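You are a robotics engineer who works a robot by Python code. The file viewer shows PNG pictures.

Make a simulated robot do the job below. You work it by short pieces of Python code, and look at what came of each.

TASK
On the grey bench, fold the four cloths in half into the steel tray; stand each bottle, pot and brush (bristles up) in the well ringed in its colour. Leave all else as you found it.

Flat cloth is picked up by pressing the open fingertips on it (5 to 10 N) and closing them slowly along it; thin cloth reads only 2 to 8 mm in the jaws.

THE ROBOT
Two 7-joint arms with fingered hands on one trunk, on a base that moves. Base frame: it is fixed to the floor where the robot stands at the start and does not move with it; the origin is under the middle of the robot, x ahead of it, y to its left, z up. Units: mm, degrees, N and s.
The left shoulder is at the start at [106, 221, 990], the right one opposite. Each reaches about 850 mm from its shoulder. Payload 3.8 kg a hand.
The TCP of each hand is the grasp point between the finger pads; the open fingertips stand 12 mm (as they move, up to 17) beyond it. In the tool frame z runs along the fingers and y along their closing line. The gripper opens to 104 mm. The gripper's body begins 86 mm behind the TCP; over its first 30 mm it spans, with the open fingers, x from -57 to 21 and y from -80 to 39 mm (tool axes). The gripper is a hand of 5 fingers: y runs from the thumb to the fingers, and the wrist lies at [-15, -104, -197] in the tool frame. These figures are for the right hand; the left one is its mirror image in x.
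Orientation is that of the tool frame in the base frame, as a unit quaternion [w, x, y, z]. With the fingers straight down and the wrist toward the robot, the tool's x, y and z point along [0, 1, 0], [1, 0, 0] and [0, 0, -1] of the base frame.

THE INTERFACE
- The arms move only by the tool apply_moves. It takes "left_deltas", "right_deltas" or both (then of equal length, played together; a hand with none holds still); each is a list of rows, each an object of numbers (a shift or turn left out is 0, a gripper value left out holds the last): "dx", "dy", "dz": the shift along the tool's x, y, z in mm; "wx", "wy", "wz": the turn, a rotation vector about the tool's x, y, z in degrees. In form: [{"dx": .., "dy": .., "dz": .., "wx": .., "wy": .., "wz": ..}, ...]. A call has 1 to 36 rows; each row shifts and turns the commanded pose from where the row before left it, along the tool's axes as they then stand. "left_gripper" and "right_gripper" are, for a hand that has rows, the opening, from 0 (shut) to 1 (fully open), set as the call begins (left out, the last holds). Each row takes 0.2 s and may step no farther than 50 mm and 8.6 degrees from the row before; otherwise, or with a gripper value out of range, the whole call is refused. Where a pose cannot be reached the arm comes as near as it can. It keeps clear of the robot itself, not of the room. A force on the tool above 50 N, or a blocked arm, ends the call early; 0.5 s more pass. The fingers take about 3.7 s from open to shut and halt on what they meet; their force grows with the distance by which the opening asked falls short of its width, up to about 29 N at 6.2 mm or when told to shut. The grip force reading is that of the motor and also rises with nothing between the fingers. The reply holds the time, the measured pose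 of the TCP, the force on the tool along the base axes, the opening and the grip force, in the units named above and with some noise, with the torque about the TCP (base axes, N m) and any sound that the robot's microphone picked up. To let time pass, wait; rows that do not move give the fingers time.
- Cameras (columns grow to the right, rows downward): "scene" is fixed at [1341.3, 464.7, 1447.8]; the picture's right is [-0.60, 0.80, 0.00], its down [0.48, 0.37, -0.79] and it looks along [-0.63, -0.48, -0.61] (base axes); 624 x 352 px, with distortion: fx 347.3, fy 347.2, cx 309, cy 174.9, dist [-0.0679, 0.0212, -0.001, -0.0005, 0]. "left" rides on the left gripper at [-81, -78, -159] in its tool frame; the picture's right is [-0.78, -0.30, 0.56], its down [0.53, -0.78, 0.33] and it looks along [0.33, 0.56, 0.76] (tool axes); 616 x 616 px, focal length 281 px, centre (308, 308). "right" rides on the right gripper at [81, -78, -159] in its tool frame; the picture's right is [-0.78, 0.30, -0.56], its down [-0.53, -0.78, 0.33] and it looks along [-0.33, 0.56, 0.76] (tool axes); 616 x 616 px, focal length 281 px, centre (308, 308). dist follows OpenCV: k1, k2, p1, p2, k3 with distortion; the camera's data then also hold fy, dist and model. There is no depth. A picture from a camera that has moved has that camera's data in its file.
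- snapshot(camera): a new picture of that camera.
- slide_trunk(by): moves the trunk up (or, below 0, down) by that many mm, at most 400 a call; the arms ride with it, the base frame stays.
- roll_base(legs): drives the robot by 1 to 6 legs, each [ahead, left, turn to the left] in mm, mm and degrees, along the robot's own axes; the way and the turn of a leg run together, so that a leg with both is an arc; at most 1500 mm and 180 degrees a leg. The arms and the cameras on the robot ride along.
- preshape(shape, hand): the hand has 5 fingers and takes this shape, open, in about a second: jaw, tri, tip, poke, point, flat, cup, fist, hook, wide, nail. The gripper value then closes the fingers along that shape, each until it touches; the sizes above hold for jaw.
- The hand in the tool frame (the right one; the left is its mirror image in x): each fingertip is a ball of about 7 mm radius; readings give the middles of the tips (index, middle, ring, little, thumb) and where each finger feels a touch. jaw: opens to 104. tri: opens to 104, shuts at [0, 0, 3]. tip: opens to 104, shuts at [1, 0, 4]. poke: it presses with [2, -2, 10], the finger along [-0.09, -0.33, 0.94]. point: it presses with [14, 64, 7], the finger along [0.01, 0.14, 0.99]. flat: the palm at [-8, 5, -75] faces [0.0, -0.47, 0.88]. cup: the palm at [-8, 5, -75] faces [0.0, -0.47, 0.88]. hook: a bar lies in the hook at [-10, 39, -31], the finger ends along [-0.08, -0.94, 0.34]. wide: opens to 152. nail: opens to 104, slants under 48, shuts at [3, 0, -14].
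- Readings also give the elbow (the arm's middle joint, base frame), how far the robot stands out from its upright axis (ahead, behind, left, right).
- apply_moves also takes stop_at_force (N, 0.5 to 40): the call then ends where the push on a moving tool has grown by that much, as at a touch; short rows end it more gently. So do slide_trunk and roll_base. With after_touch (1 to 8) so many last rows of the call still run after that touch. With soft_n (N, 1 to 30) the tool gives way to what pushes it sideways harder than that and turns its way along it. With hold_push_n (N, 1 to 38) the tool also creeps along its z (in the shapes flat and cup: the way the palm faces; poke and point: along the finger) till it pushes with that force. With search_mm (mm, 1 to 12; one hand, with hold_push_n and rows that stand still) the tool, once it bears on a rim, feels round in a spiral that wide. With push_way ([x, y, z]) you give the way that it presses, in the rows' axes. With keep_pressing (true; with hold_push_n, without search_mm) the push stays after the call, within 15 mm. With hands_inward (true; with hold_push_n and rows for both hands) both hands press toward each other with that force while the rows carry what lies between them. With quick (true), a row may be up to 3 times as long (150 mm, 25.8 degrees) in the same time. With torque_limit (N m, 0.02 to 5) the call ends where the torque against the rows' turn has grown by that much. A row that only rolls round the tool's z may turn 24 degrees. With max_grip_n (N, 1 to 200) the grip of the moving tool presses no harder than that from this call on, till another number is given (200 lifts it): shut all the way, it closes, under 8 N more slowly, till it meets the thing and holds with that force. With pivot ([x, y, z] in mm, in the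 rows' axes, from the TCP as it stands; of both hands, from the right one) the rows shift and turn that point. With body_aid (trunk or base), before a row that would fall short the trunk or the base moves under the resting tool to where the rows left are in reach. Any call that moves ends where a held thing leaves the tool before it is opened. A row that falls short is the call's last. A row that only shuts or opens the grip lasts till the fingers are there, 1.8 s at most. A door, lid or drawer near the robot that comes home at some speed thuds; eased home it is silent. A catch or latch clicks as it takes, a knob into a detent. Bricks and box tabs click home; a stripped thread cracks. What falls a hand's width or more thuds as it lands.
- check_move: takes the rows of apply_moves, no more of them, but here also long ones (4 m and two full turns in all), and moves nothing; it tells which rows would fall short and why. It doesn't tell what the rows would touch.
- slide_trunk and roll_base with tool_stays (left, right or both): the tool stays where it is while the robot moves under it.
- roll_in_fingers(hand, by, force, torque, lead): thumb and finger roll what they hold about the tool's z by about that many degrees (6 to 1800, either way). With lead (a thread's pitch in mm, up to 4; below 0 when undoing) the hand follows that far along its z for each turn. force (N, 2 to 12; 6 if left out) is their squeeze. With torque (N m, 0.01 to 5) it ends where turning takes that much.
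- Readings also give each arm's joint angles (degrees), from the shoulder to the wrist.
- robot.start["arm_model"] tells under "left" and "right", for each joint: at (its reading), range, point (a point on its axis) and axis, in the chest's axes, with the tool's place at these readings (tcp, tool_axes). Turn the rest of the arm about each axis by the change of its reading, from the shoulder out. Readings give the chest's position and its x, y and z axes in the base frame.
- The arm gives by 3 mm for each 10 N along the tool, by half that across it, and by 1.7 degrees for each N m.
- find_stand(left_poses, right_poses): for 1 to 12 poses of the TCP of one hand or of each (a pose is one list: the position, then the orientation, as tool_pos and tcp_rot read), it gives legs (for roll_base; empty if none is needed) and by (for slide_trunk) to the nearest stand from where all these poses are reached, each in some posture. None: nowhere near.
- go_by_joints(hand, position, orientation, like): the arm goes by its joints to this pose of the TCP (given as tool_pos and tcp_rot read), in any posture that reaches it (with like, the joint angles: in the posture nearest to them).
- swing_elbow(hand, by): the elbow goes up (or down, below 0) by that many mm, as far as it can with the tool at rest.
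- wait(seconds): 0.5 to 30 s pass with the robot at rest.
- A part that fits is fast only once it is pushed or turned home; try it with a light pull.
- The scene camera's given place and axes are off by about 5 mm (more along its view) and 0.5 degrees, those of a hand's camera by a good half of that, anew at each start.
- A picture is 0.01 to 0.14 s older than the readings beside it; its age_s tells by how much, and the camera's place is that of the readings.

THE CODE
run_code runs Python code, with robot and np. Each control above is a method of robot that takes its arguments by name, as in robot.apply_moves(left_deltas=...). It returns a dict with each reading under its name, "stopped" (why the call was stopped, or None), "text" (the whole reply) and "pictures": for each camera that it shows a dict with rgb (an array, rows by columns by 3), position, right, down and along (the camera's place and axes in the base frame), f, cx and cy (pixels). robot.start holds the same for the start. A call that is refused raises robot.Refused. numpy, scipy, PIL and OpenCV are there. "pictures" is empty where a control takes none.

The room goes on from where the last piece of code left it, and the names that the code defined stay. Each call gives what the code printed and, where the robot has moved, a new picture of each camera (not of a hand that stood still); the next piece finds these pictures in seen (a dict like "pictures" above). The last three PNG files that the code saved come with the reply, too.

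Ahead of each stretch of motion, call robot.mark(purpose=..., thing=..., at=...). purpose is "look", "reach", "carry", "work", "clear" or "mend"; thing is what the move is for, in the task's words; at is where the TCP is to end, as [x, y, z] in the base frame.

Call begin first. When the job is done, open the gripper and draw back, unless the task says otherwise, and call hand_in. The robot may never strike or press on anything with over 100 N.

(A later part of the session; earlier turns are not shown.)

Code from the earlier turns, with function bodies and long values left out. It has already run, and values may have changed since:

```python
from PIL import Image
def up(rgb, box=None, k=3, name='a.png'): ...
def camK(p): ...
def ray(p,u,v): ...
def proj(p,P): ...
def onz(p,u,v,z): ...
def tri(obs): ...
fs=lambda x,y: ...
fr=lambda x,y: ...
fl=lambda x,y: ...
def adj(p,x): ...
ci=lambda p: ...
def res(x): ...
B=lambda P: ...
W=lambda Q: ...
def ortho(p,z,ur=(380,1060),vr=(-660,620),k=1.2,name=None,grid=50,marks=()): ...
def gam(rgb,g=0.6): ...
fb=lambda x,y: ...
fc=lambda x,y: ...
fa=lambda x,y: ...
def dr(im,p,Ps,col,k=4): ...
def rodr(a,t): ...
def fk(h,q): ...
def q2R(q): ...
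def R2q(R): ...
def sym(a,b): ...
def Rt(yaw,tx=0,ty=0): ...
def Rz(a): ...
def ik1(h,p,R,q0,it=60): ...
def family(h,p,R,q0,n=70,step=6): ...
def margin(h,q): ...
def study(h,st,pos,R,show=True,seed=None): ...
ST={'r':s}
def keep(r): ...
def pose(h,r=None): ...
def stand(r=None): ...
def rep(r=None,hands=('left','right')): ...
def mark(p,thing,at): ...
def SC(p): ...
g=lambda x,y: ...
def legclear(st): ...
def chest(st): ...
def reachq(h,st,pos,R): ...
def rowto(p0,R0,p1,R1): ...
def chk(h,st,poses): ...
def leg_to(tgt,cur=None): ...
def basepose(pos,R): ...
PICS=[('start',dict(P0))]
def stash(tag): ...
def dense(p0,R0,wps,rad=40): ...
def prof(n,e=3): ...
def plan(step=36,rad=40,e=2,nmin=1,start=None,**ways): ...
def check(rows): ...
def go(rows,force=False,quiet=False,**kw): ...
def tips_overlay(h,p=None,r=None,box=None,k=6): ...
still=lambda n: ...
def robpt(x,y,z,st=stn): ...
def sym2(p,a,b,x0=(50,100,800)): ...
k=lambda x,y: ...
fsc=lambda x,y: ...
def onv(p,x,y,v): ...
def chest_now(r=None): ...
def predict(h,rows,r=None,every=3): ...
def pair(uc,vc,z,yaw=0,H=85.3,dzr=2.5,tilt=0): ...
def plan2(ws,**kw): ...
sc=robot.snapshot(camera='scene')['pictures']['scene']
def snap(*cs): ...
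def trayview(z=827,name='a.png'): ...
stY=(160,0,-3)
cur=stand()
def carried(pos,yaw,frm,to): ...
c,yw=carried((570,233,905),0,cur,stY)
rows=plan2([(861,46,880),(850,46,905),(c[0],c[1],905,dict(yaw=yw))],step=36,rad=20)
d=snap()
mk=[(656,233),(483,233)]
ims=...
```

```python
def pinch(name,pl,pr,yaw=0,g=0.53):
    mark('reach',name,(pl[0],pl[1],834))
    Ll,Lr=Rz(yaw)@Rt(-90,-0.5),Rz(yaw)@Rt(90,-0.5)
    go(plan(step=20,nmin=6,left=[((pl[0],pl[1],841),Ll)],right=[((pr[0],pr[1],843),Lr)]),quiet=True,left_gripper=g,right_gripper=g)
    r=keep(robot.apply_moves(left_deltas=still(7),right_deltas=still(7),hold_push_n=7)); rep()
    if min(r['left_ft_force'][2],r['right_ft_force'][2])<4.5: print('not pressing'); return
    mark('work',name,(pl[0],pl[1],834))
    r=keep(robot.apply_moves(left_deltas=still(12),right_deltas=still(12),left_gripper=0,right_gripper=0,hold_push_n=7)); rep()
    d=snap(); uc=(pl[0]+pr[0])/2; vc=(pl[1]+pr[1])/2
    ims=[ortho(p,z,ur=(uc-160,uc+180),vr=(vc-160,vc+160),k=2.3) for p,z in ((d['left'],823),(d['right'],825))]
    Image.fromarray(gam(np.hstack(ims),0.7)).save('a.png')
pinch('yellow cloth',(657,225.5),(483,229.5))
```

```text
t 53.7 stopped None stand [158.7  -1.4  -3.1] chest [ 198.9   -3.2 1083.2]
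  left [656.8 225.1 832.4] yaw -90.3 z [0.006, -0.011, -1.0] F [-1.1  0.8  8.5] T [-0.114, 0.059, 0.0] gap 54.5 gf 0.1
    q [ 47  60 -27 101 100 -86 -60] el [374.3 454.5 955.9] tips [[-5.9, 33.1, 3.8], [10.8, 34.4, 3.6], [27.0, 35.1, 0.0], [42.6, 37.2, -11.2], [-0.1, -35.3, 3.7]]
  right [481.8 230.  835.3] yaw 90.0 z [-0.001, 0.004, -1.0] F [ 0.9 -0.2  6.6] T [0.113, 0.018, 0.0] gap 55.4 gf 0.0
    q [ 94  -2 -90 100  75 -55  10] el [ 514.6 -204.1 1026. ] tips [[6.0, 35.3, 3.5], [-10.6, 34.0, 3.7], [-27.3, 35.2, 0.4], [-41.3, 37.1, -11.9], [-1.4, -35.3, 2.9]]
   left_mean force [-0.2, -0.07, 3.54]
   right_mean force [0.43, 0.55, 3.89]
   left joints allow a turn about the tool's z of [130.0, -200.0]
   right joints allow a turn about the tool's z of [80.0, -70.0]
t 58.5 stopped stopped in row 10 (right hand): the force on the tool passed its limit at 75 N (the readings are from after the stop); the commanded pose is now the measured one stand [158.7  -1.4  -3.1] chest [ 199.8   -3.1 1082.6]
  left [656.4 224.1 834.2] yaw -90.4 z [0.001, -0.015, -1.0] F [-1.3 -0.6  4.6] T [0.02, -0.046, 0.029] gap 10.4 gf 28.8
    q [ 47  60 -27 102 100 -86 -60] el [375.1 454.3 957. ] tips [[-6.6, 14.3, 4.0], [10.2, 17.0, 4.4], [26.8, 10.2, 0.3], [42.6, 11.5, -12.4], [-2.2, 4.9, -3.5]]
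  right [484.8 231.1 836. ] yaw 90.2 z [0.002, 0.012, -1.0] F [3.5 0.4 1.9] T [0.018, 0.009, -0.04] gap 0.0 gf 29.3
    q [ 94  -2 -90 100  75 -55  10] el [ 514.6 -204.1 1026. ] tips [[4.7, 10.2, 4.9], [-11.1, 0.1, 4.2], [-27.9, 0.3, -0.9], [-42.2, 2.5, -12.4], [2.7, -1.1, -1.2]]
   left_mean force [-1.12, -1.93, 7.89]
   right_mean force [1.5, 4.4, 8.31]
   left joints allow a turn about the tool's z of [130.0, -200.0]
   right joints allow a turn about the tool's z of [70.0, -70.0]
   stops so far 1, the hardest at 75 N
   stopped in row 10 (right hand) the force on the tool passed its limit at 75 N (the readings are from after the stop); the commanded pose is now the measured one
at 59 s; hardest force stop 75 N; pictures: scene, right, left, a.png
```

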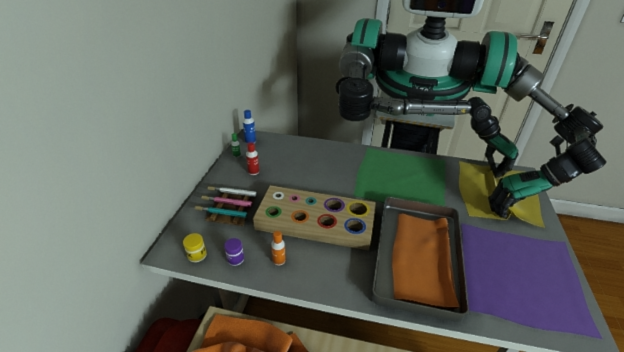

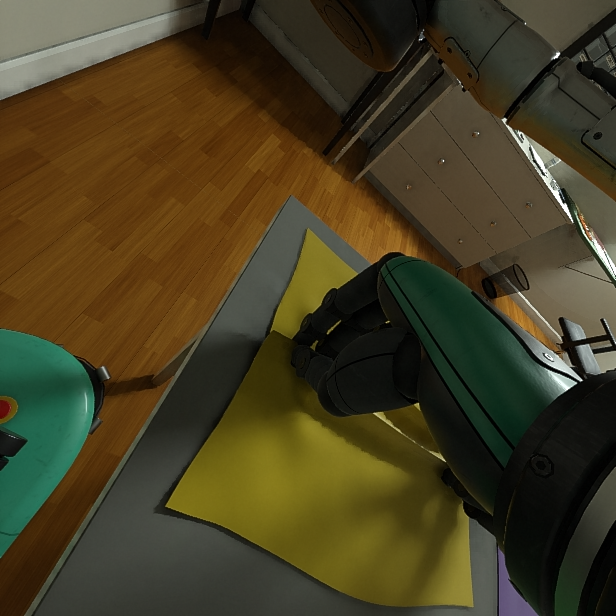

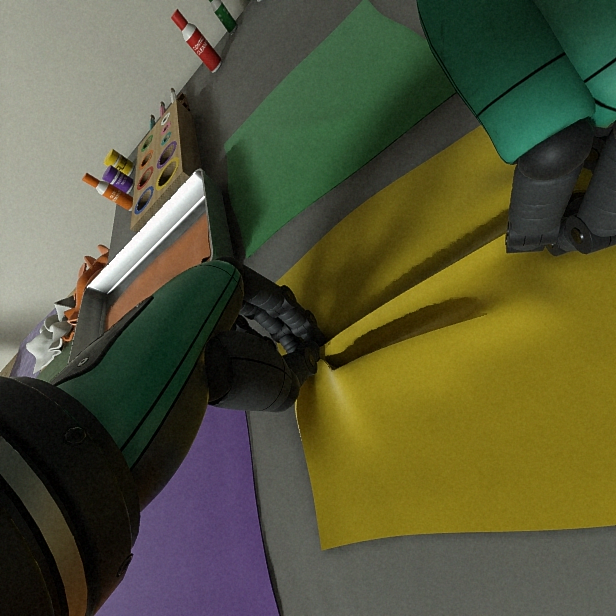

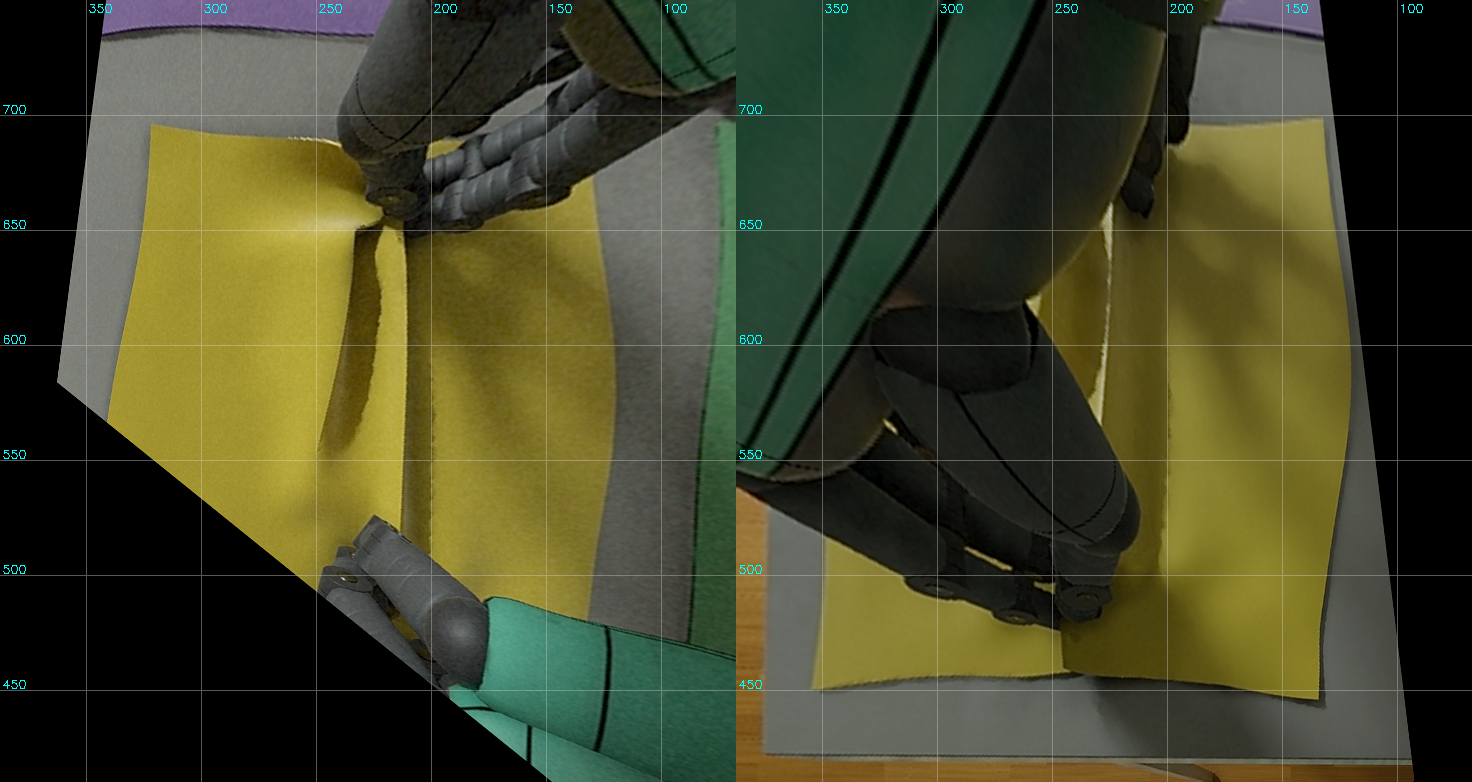

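```python
d=snap()
up(gam(d['left']['rgb']),(260,150,560,420),5,'a.png')
up(gam(d['right']['rgb']),(220,260,500,520),5,'b.png')
up(gam(d['scene']['rgb']),(440,140,570,240),10,'c.png')
print(ST['r']['text'])
```

```text
clock: 58.5
left_tool_pos: [506.8, 473.5, 834.2]
left_tcp_rot: [0.007, 0.978, 0.206, 0.002]
left_ft_force: [-0.9, -1.1, 4.6]
left_mean force: [-1.12, -1.93, 7.89]
left_torque: [0.0, 0.05, -0.03]
left_finger_gap: 10.4
left_finger_force: 28.8
left_shape: jaw
left_fingertips: [[-6.6, 14.3, 4.0], [10.2, 17.0, 4.4], [26.8, 10.2, 0.3], [42.6, 11.5, -12.4], [-2.2, 4.9, -3.5]]
left_joint angles: [47.2, 59.6, -26.7, 101.6, 100.2, -86.3, -59.7]
left_elbow: [155.9, 568.1, 957.0]
right_tool_pos: [347.5, 409.5, 836.0]
right_tcp_rot: [0.0, -0.211, 0.978, 0.006]
right_ft_force: [3.0, 1.8, 1.9]
right_mean force: [1.5, 4.4, 8.31]
right_torque: [-0.02, 0.0, 0.04]
right_finger_gap: 0.0
right_finger_force: 29.3
right_shape: jaw
right_fingertips: [[4.7, 10.2, 4.9], [-11.1, 0.1, 4.2], [-27.9, 0.3, -0.9], [-42.2, 2.5, -12.4], [2.7, -1.1, -1.2]]
right_joint angles: [93.6, -1.5, -89.8, 99.6, 74.7, -54.8, 9.5]
right_elbow: [553.0, 24.8, 1026.0]
left joints allow a turn about the tool's z of: [130.0, -200.0]
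right joints allow a turn about the tool's z of: [70.0, -70.0]
trunk travel left (down, up): [-160.0, 296.0]
robot x, y, heading: [145.3, 63.8, 21.1]
stands out: [540.0, 350.0, 540.0, 320.0]
chest position: [183.5, 79.1, 1082.6]
chest axes: [[0.9088, 0.3494, -0.228], [-0.3588, 0.9334, 0.0001], [0.2128, 0.0817, 0.9737]]
stops so far: 1, the hardest at 75 N
stopped in row 10 (right hand): the force on the tool passed its limit at 75 N (the readings are from after the stop); the commanded pose is now the measured one
at 60 s; pictures: a.png, b.png, c.png
```

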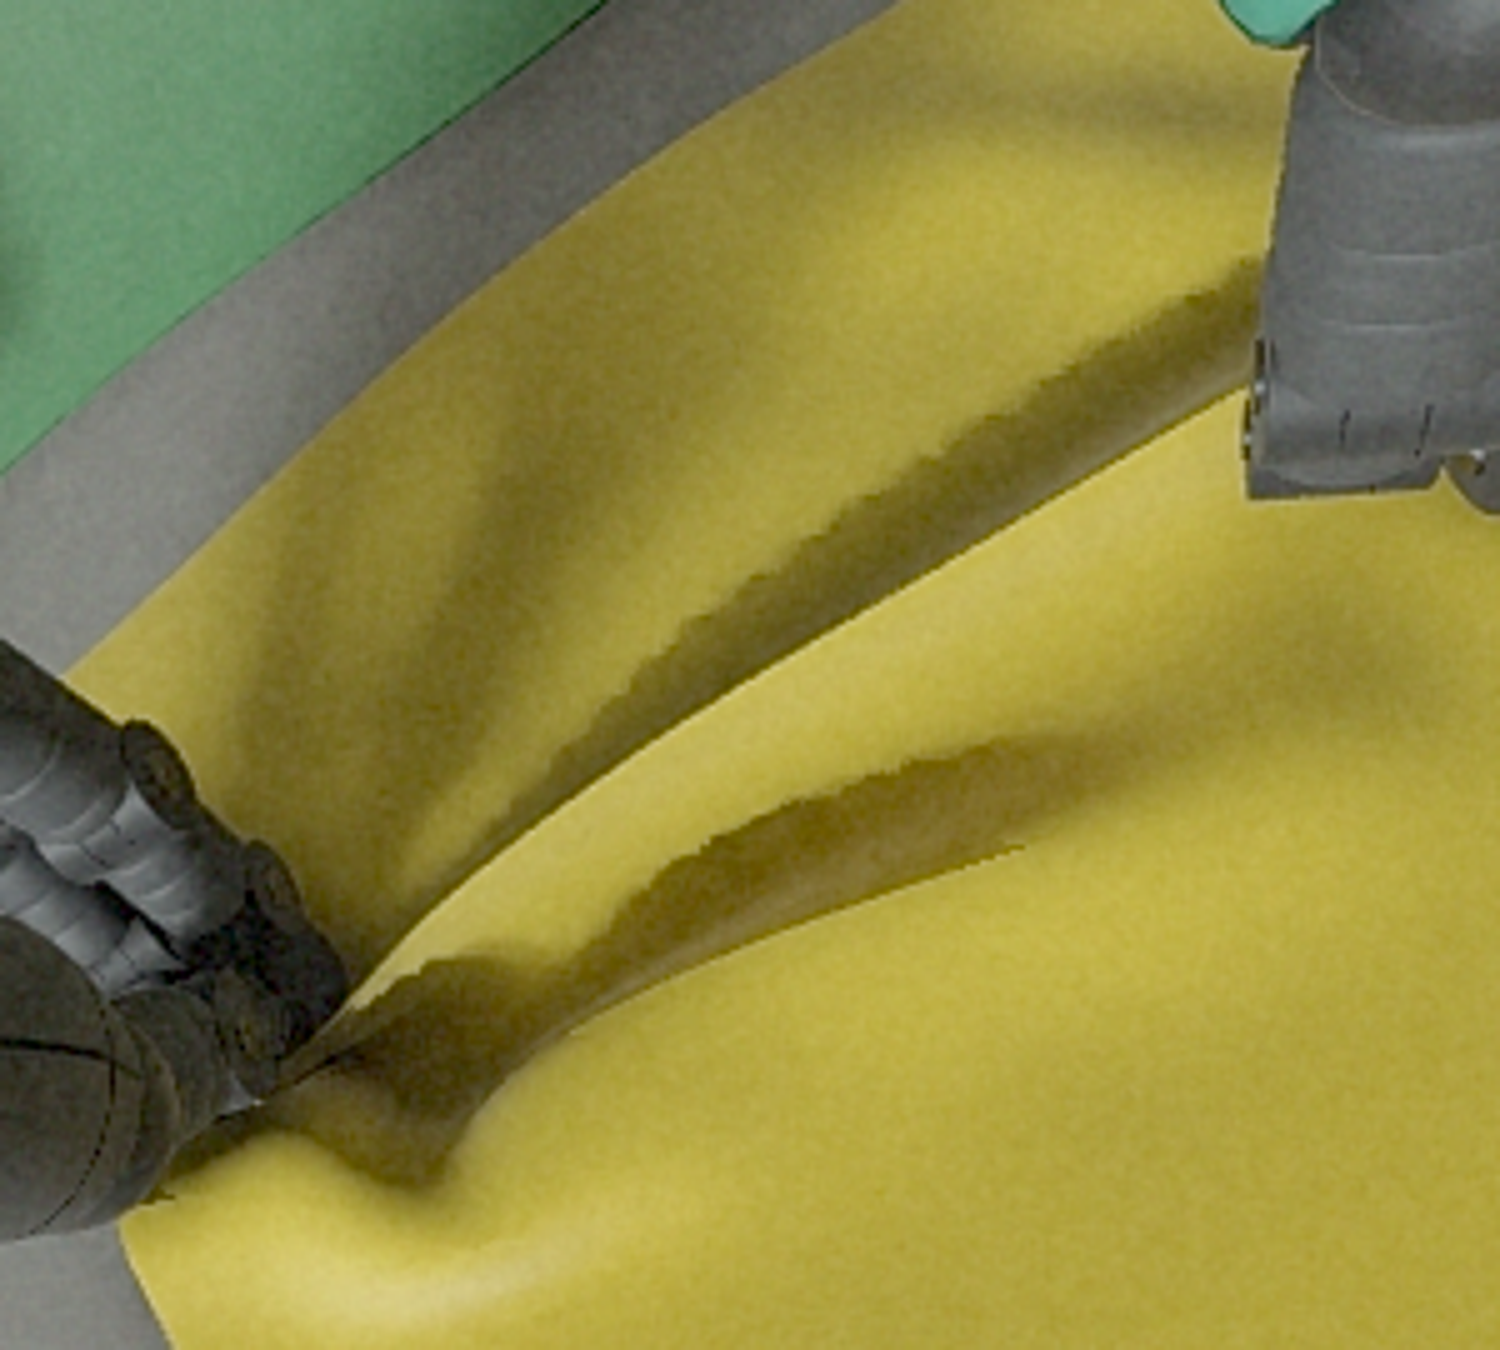

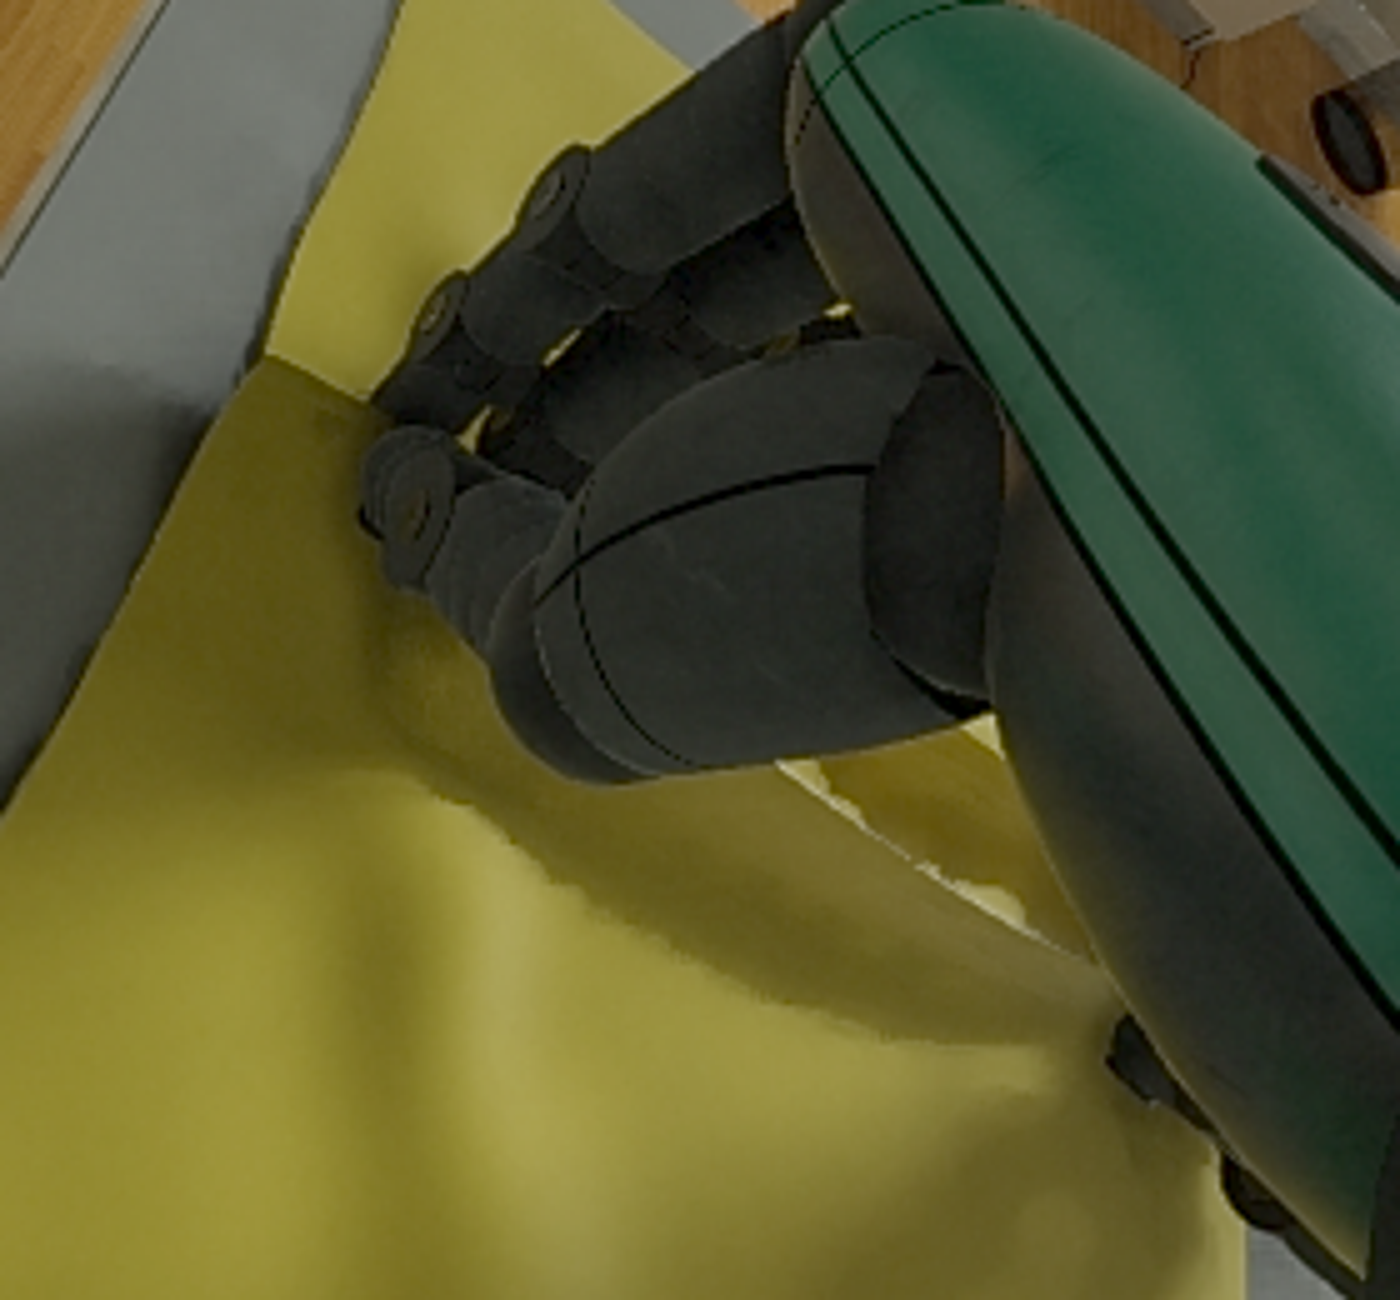

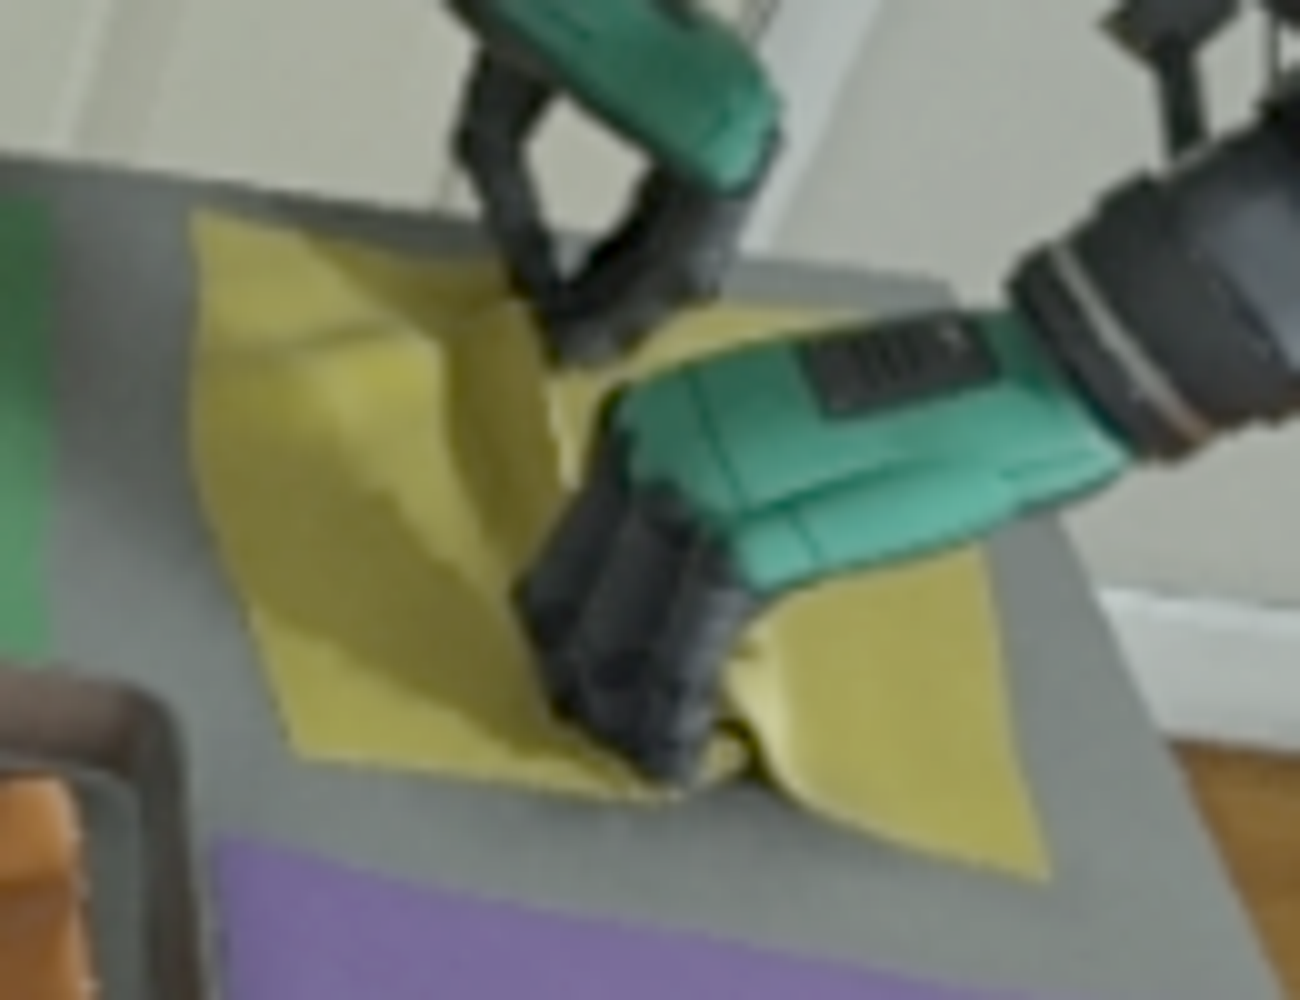

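```python
mark('carry','yellow cloth',(655,225,1000))
go(plan(step=14,left=[((655,224.5,879),Rt(-90))],right=[((485.5,230.5,881),Rt(90))]),max_grip_n=14)
d=snap(); uc,vc=570,228
ims=[ortho(p,z,ur=(uc-160,uc+180),vr=(vc-150,vc+150),k=1.75) for p,z in ((SC(d['scene']),824),(d['left'],823),(d['right'],825))]
Image.fromarray(gam(np.hstack(ims),0.7)).save('a.png')
dd=dict(PICS)['o_up']; vc=-312
ims=[ortho(p,z,ur=(uc-160,uc+180),vr=(vc-150,vc+150),k=1.75) for p,z in ((SC(dd['scene']),824),(dd['left'],823),(dd['right'],825))]
Image.fromarray(gam(np.hstack(ims),0.7)).save('b.png')
```

```text
t 61.5 stopped None stand [158.7  -1.4  -3.1] chest [ 200.    -2.7 1082.6]
  left [655.4 225.2 877.1] yaw -89.8 z [0.001, 0.004, -1.0] F [ 0.2 -0.1  0. ] T [0.044, -0.024, 0.02] gap 0.0 gf 2.8
    q [ 52  60 -26 103 101 -91 -55] el [384.9 454.1 968.1] tips [[-7.4, 0.9, 4.7], [11.7, 3.7, 4.9], [27.3, 2.7, 1.4], [43.1, 5.2, -11.9], [3.1, 0.8, 0.3]]
  right [484.6 230.6 880.4] yaw 90.2 z [-0.006, -0.001, -1.0] F [ 0.2  0.4 -0.2] T [0.023, 0.021, -0.01] gap 0.0 gf 13.5
    q [101  -2 -88 100  82 -56  10] el [ 518.6 -202.5 1062.1] tips [[5.9, 12.5, 4.3], [-10.9, -2.5, 3.1], [-27.9, 0.3, -0.9], [-42.2, 2.5, -12.4], [4.3, -0.7, -0.7]]
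   left joints allow a turn about the tool's z of [130.0, -200.0]
   right joints allow a turn about the tool's z of [70.0, -70.0]
   stops so far 1, the hardest at 75 N
at 62 s; pictures: scene, right, left, a.png, b.png
```

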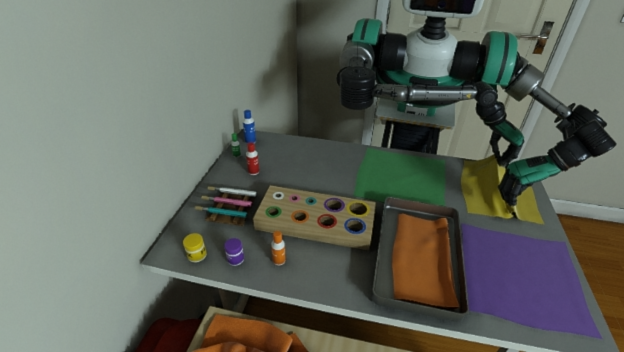

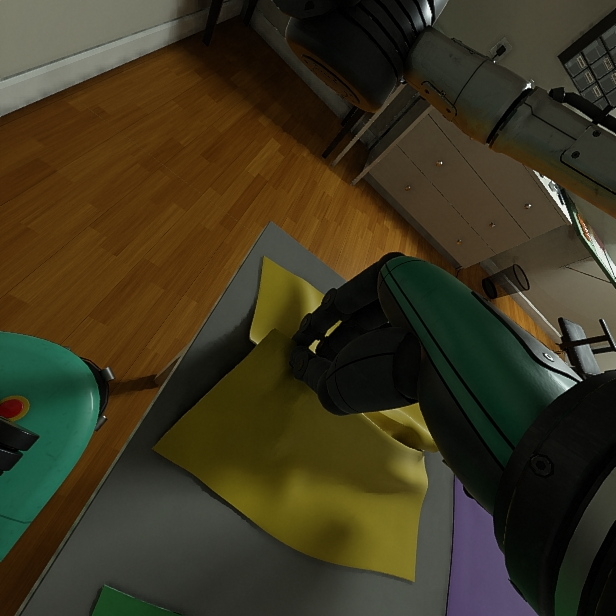

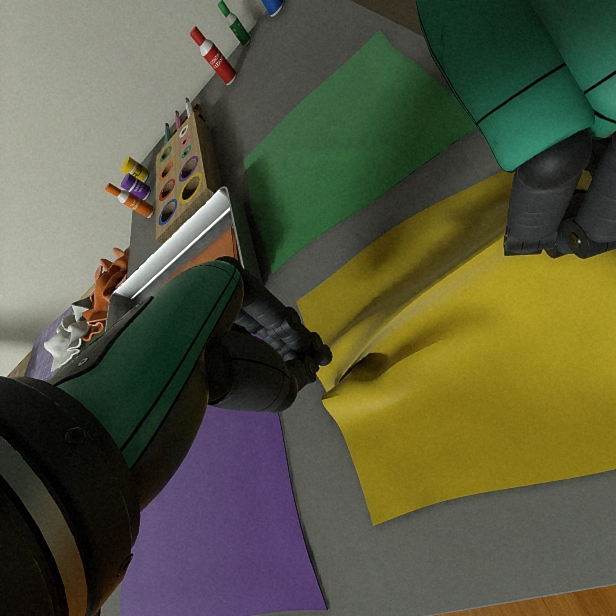

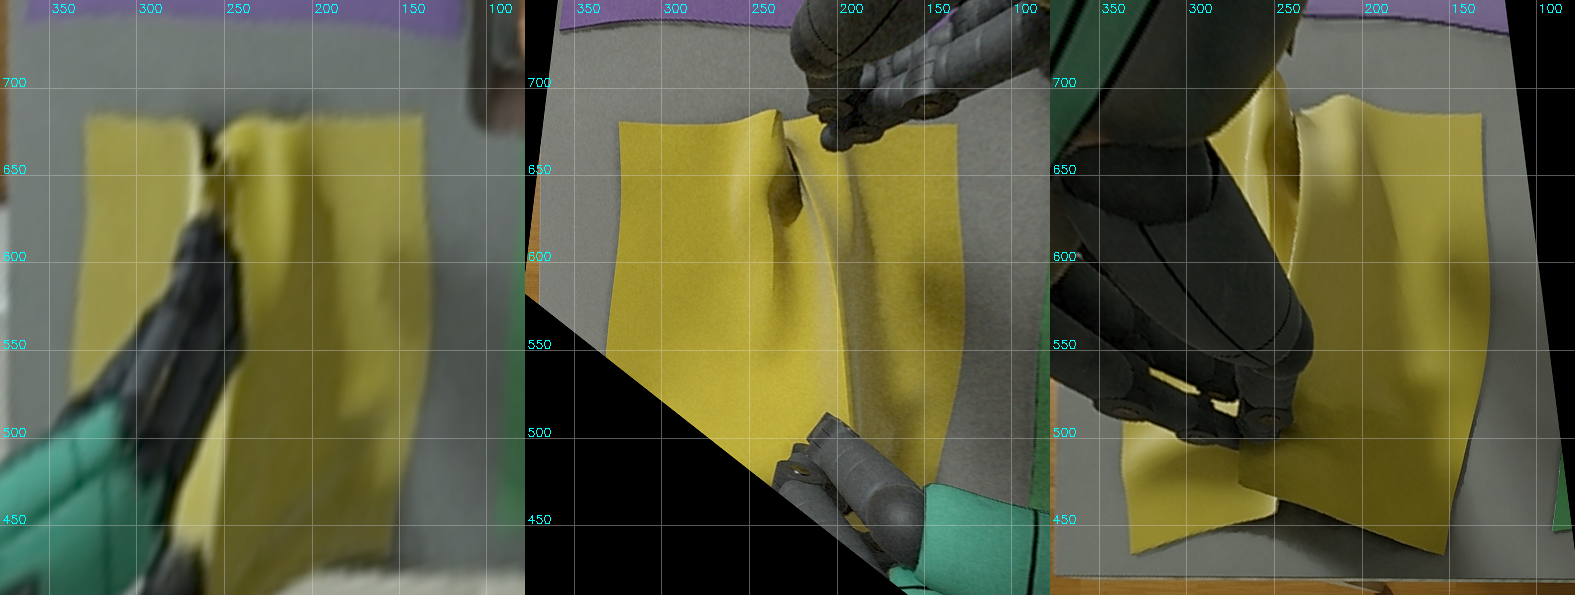

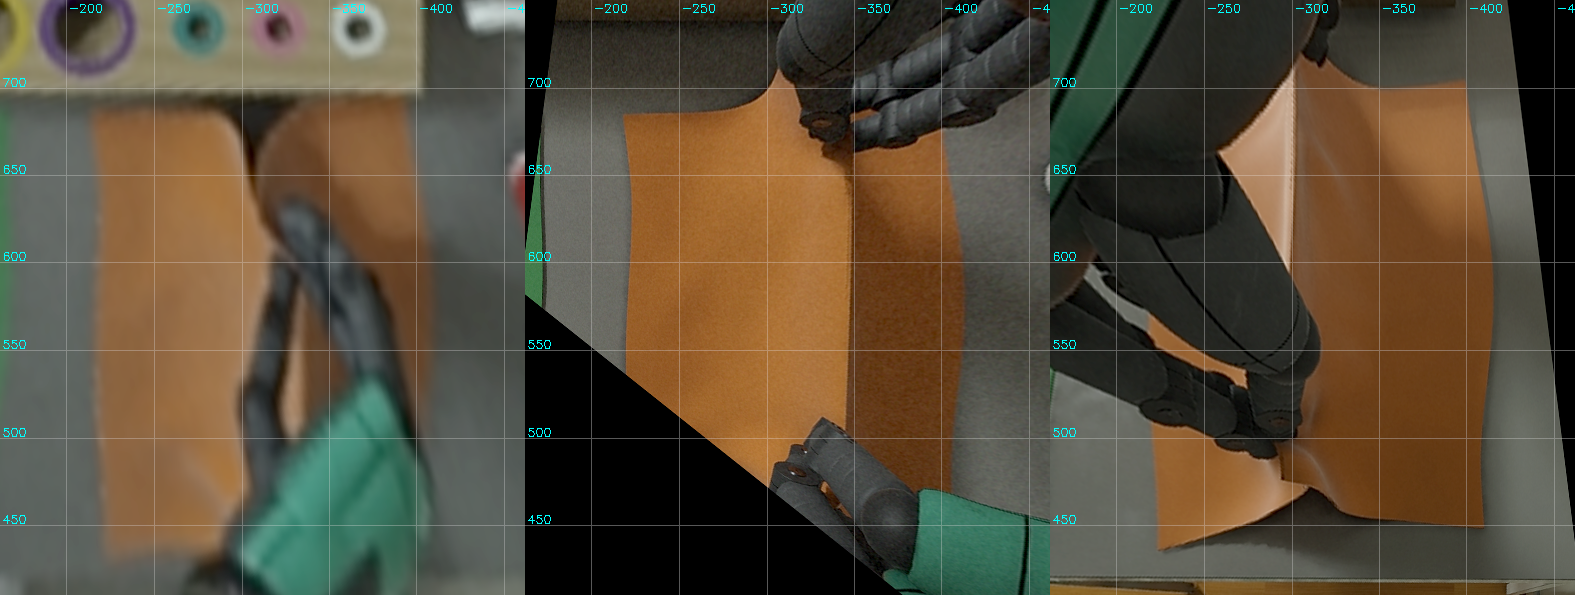

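```python
mark('mend','yellow cloth',(652,227,834))
go(plan(step=8,nmin=10,left=[((651,228,868),Rt(-90,-0.8)),((650,228,841),Rt(-90,-0.8))],right=[((482,233,862),Rt(90)),((480,234,843),Rt(90))]),quiet=True,left_gripper=0.5,right_gripper=0.3)
r=keep(robot.apply_moves(left_deltas=still(6),right_deltas=still(6),hold_push_n=5)); rep()
d=snap(); uc,vc=570,228
def clothview(uc,vc,name='a.png'):
    d=snap()
    ims=[ortho(p,z,ur=(uc-160,uc+180),vr=(vc-150,vc+150),k=1.75) for p,z in ((SC(d['scene']),824),(d['left'],823),(d['right'],825))]
    Image.fromarray(gam(np.hstack(ims),0.7)).save(name); return d
_=clothview(570,228)
```

```text
t 65.7 stopped None stand [158.7  -1.4  -3.1] chest [ 199.1   -3.  1082.9]
  left [649.7 227.4 832.5] yaw -90.3 z [0.003, -0.013, -1.0] F [0.1 0.4 5.6] T [0.033, 0.025, 0.0] gap 51.9 gf 0.2
    q [ 45  61 -25 103 101 -86 -60] el [368.3 458.3 957.9] tips [[-6.2, 33.1, 3.9], [11.1, 33.5, 3.8], [27.1, 33.2, 0.8], [42.0, 36.3, -12.4], [0.4, -34.7, 2.2]]
  right [480.  234.2 835.7] yaw 89.6 z [0.005, 0.003, -1.0] F [ 0.5 -0.6  5.5] T [0.086, 0.027, -0.0] gap 32.2 gf 0.1
    q [ 97  -3 -92 100  76 -53  12] el [ 516.7 -199.3 1041. ] tips [[6.2, 23.7, 4.2], [-10.4, 22.6, 4.2], [-27.7, 23.1, 1.7], [-42.2, 24.3, -11.5], [0.1, -23.9, 3.0]]
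   left_mean force [0.23, -0.01, 1.99]
   right_mean force [0.29, -0.02, 2.55]
   left joints allow a turn about the tool's z of [130.0, -200.0]
   right joints allow a turn about the tool's z of [70.0, -70.0]
   stops so far 1, the hardest at 75 N
at 66 s; pictures: scene, right, left, a.png
```

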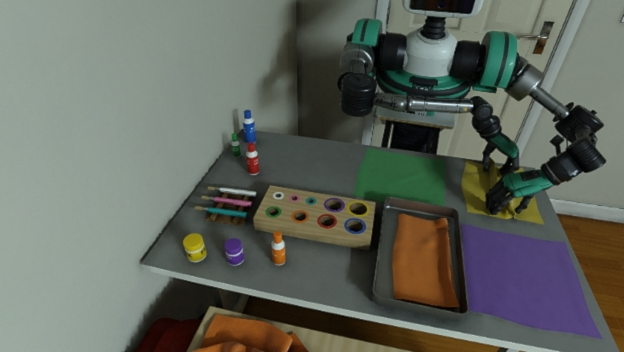

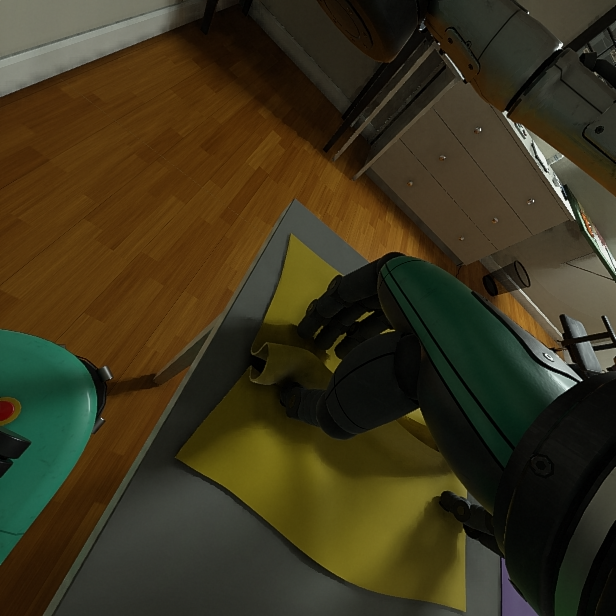

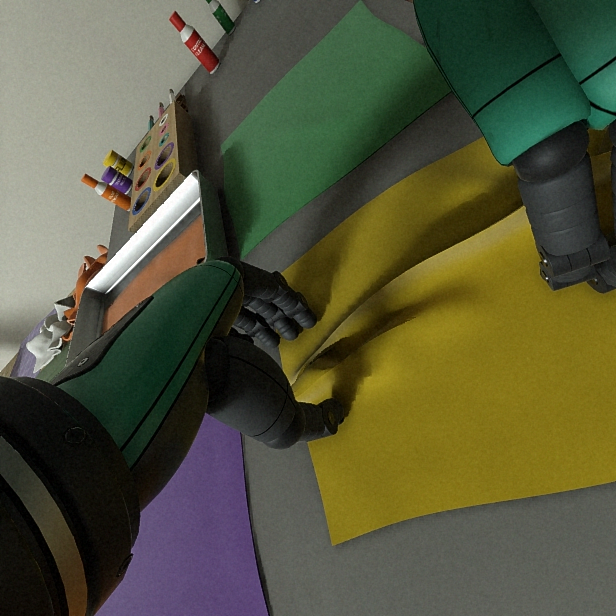

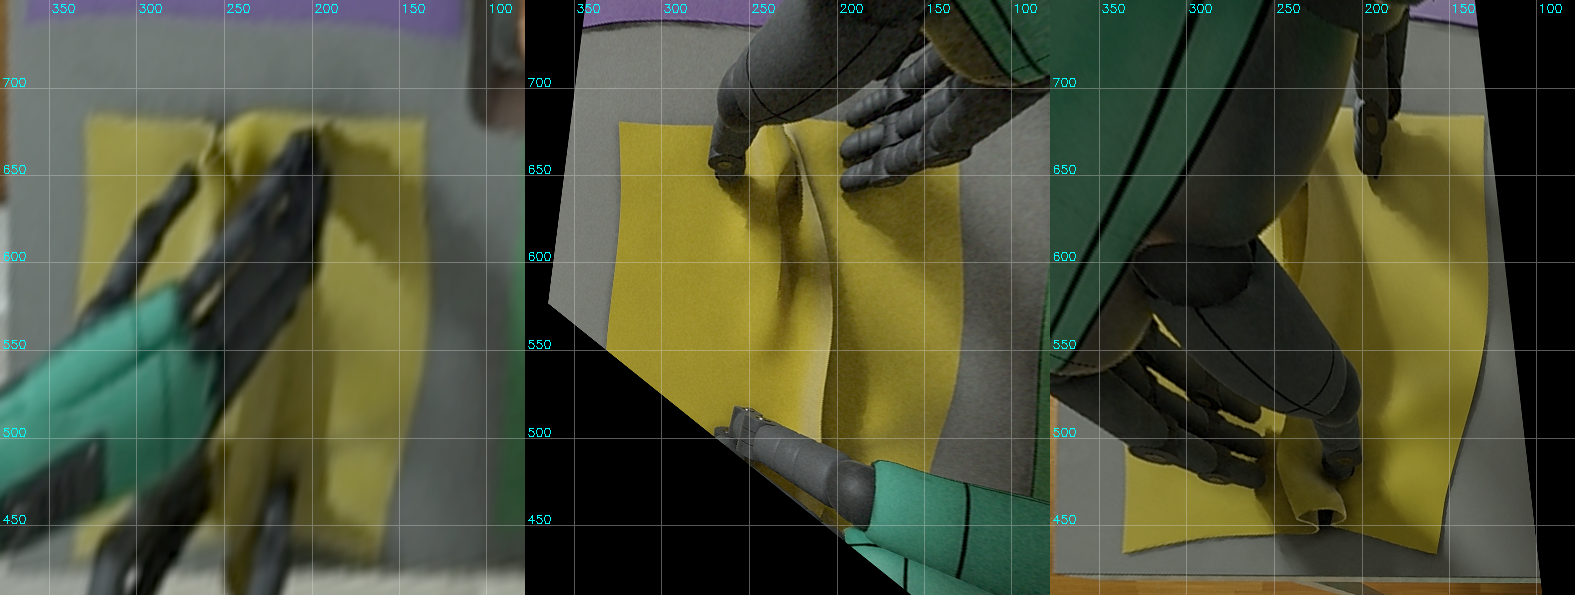

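```python
r=keep(robot.apply_moves(left_deltas=still(14),right_deltas=[{'wx':0.4}]+still(13),left_gripper=1.0,right_gripper=0.96,hold_push_n=5)); rep()
_=clothview(570,228)
```

```text
t 69.0 stopped None stand [158.7  -1.4  -3.1] chest [ 199.    -2.9 1082.9]
  left [649.8 225.7 832. ] yaw -90.4 z [0.005, -0.024, -1.0] F [-0.6 -3.1  5. ] T [-0.252, 0.074, 0.02] gap 96.6 gf 0.0
    q [ 45  61 -25 103 101 -85 -60] el [367.9 457.4 956.9] tips [[-6.5, 58.3, 3.0], [11.3, 57.9, 3.9], [28.4, 59.2, 0.1], [44.6, 57.0, -18.6], [-0.7, -56.9, 2.0]]
  right [479.4 235.6 834.8] yaw 89.8 z [0.008, 0.007, -1.0] F [-0.2  3.7  5.5] T [-0.391, -0.031, -0.057] gap 94.0 gf 0.0
    q [ 97  -3 -92  99  76 -52  12] el [ 516.3 -197.8 1040.1] tips [[6.3, 57.1, 3.4], [-10.4, 56.9, 4.3], [-27.6, 58.4, 1.5], [-42.1, 52.8, -16.8], [0.0, -57.1, 2.3]]
   left_mean force [0.67, -1.73, 4.79]
   right_mean force [-0.48, 1.51, 4.45]
   left joints allow a turn about the tool's z of [130.0, -200.0]
   right joints allow a turn about the tool's z of [70.0, -70.0]
   stops so far 1, the hardest at 75 N
at 69 s; pictures: scene, right, left, a.png
```

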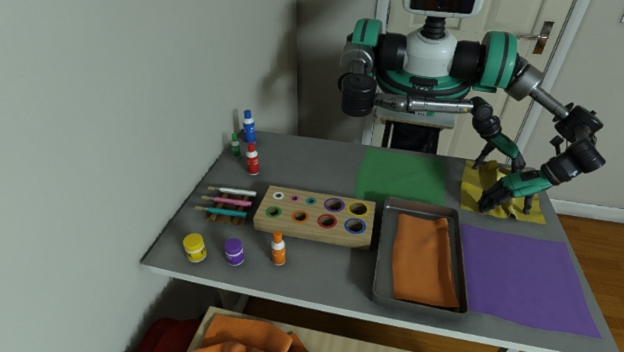

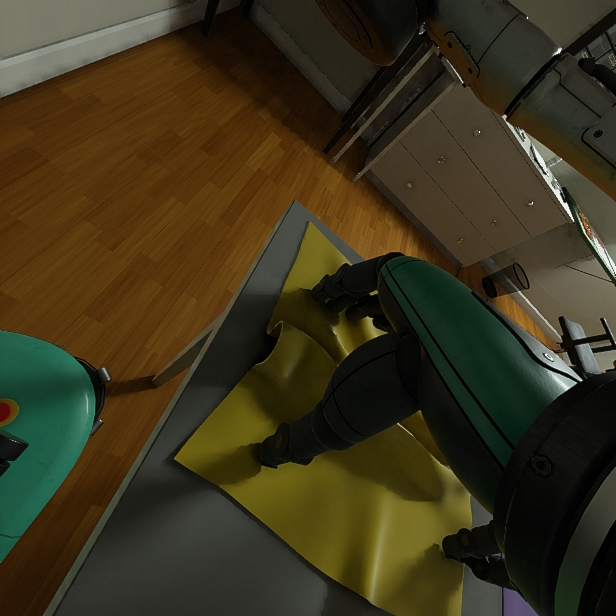

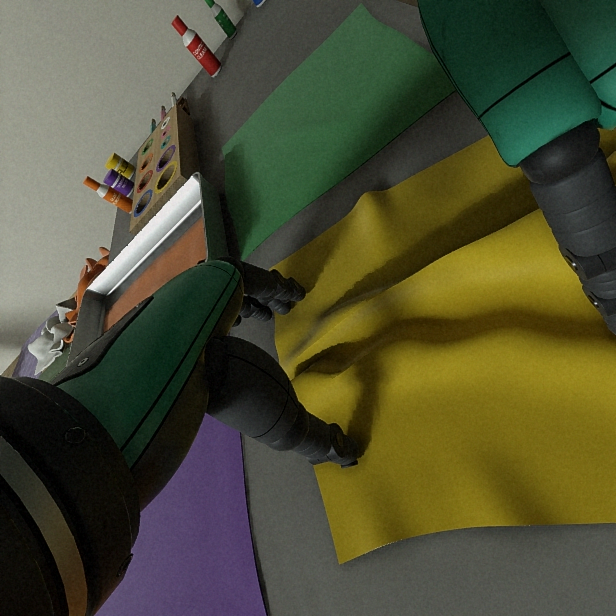

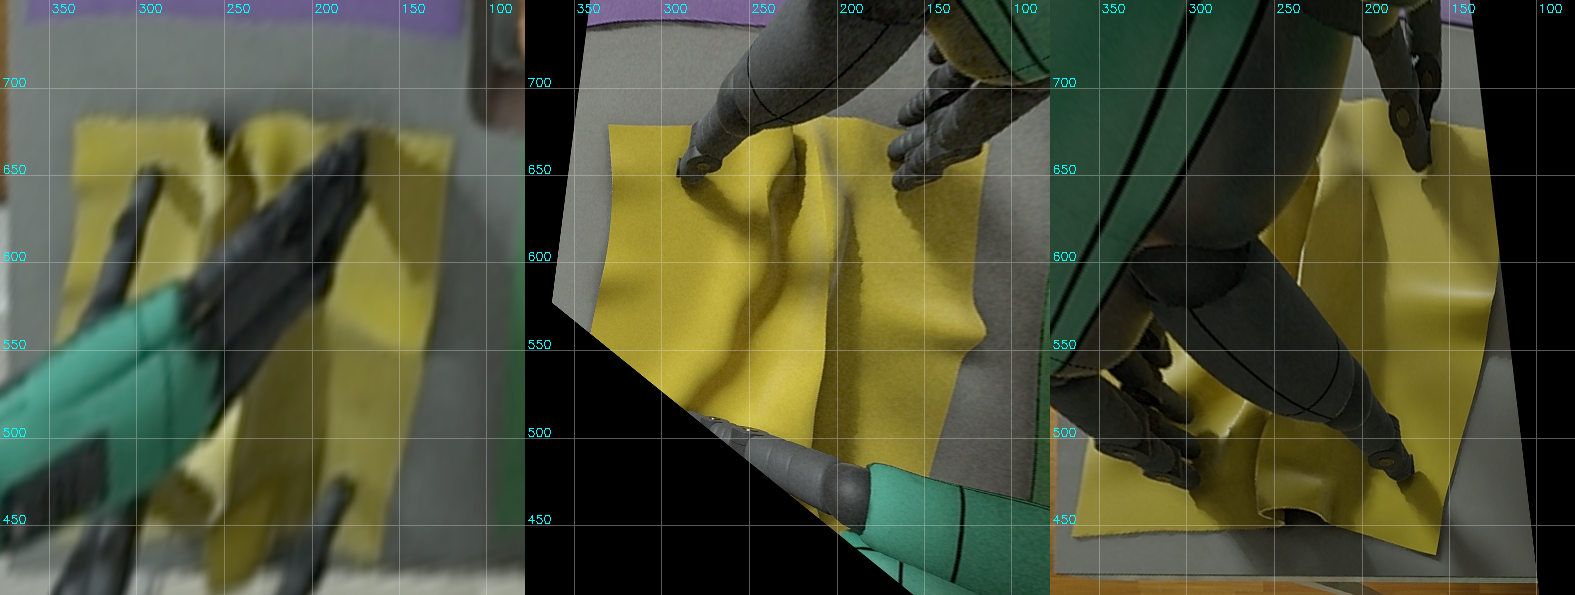

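```python
go(plan(step=10,left=[((650,226,858),Rt(-90))],right=[((480,238,860),Rt(90))]),left_gripper=0.75,right_gripper=0.75)
d=clothview(570,235)
up(gam(d['left']['rgb']),(250,130,616,580),3.3,'b.png')
up(gam(d['right']['rgb']),(150,200,500,616),3.5,'c.png')
```

```text
t 70.4 stopped None stand [158.7  -1.4  -3.1] chest [ 199.7   -2.6 1082.8]
  left [650.2 227.8 855.5] yaw -90.0 z [-0.003, 0.007, -1.0] F [ 0.  -0.2 -0.1] T [0.045, -0.002, -0.0] gap 80.9 gf 7.7
    q [ 48  61 -25 104 101 -89 -56] el [375.4 457.2 963. ] tips [[-6.3, 45.2, 4.5], [11.2, 53.0, 3.0], [26.1, 46.8, -0.1], [42.2, 44.4, -13.7], [-0.2, -45.7, 2.8]]
  right [480.8 236.8 856.7] yaw 90.2 z [-0.004, -0.011, -1.0] F [ 0.2  0.2 -0.1] T [0.006, 0.036, -0.0] gap 78.0 gf 0.2
    q [ 98  -4 -90  98  79 -55  10] el [ 517.  -193.9 1049. ] tips [[6.3, 46.0, 3.4], [-11.6, 47.8, 4.1], [-27.9, 46.7, 0.1], [-42.3, 47.7, -13.4], [0.6, -46.8, 4.1]]
   left joints allow a turn about the tool's z of [130.0, -110.0]
   right joints allow a turn about the tool's z of [70.0, -70.0]
   stops so far 1, the hardest at 75 N
at 70 s; pictures: scene, right, left, a.png, b.png, c.png
```

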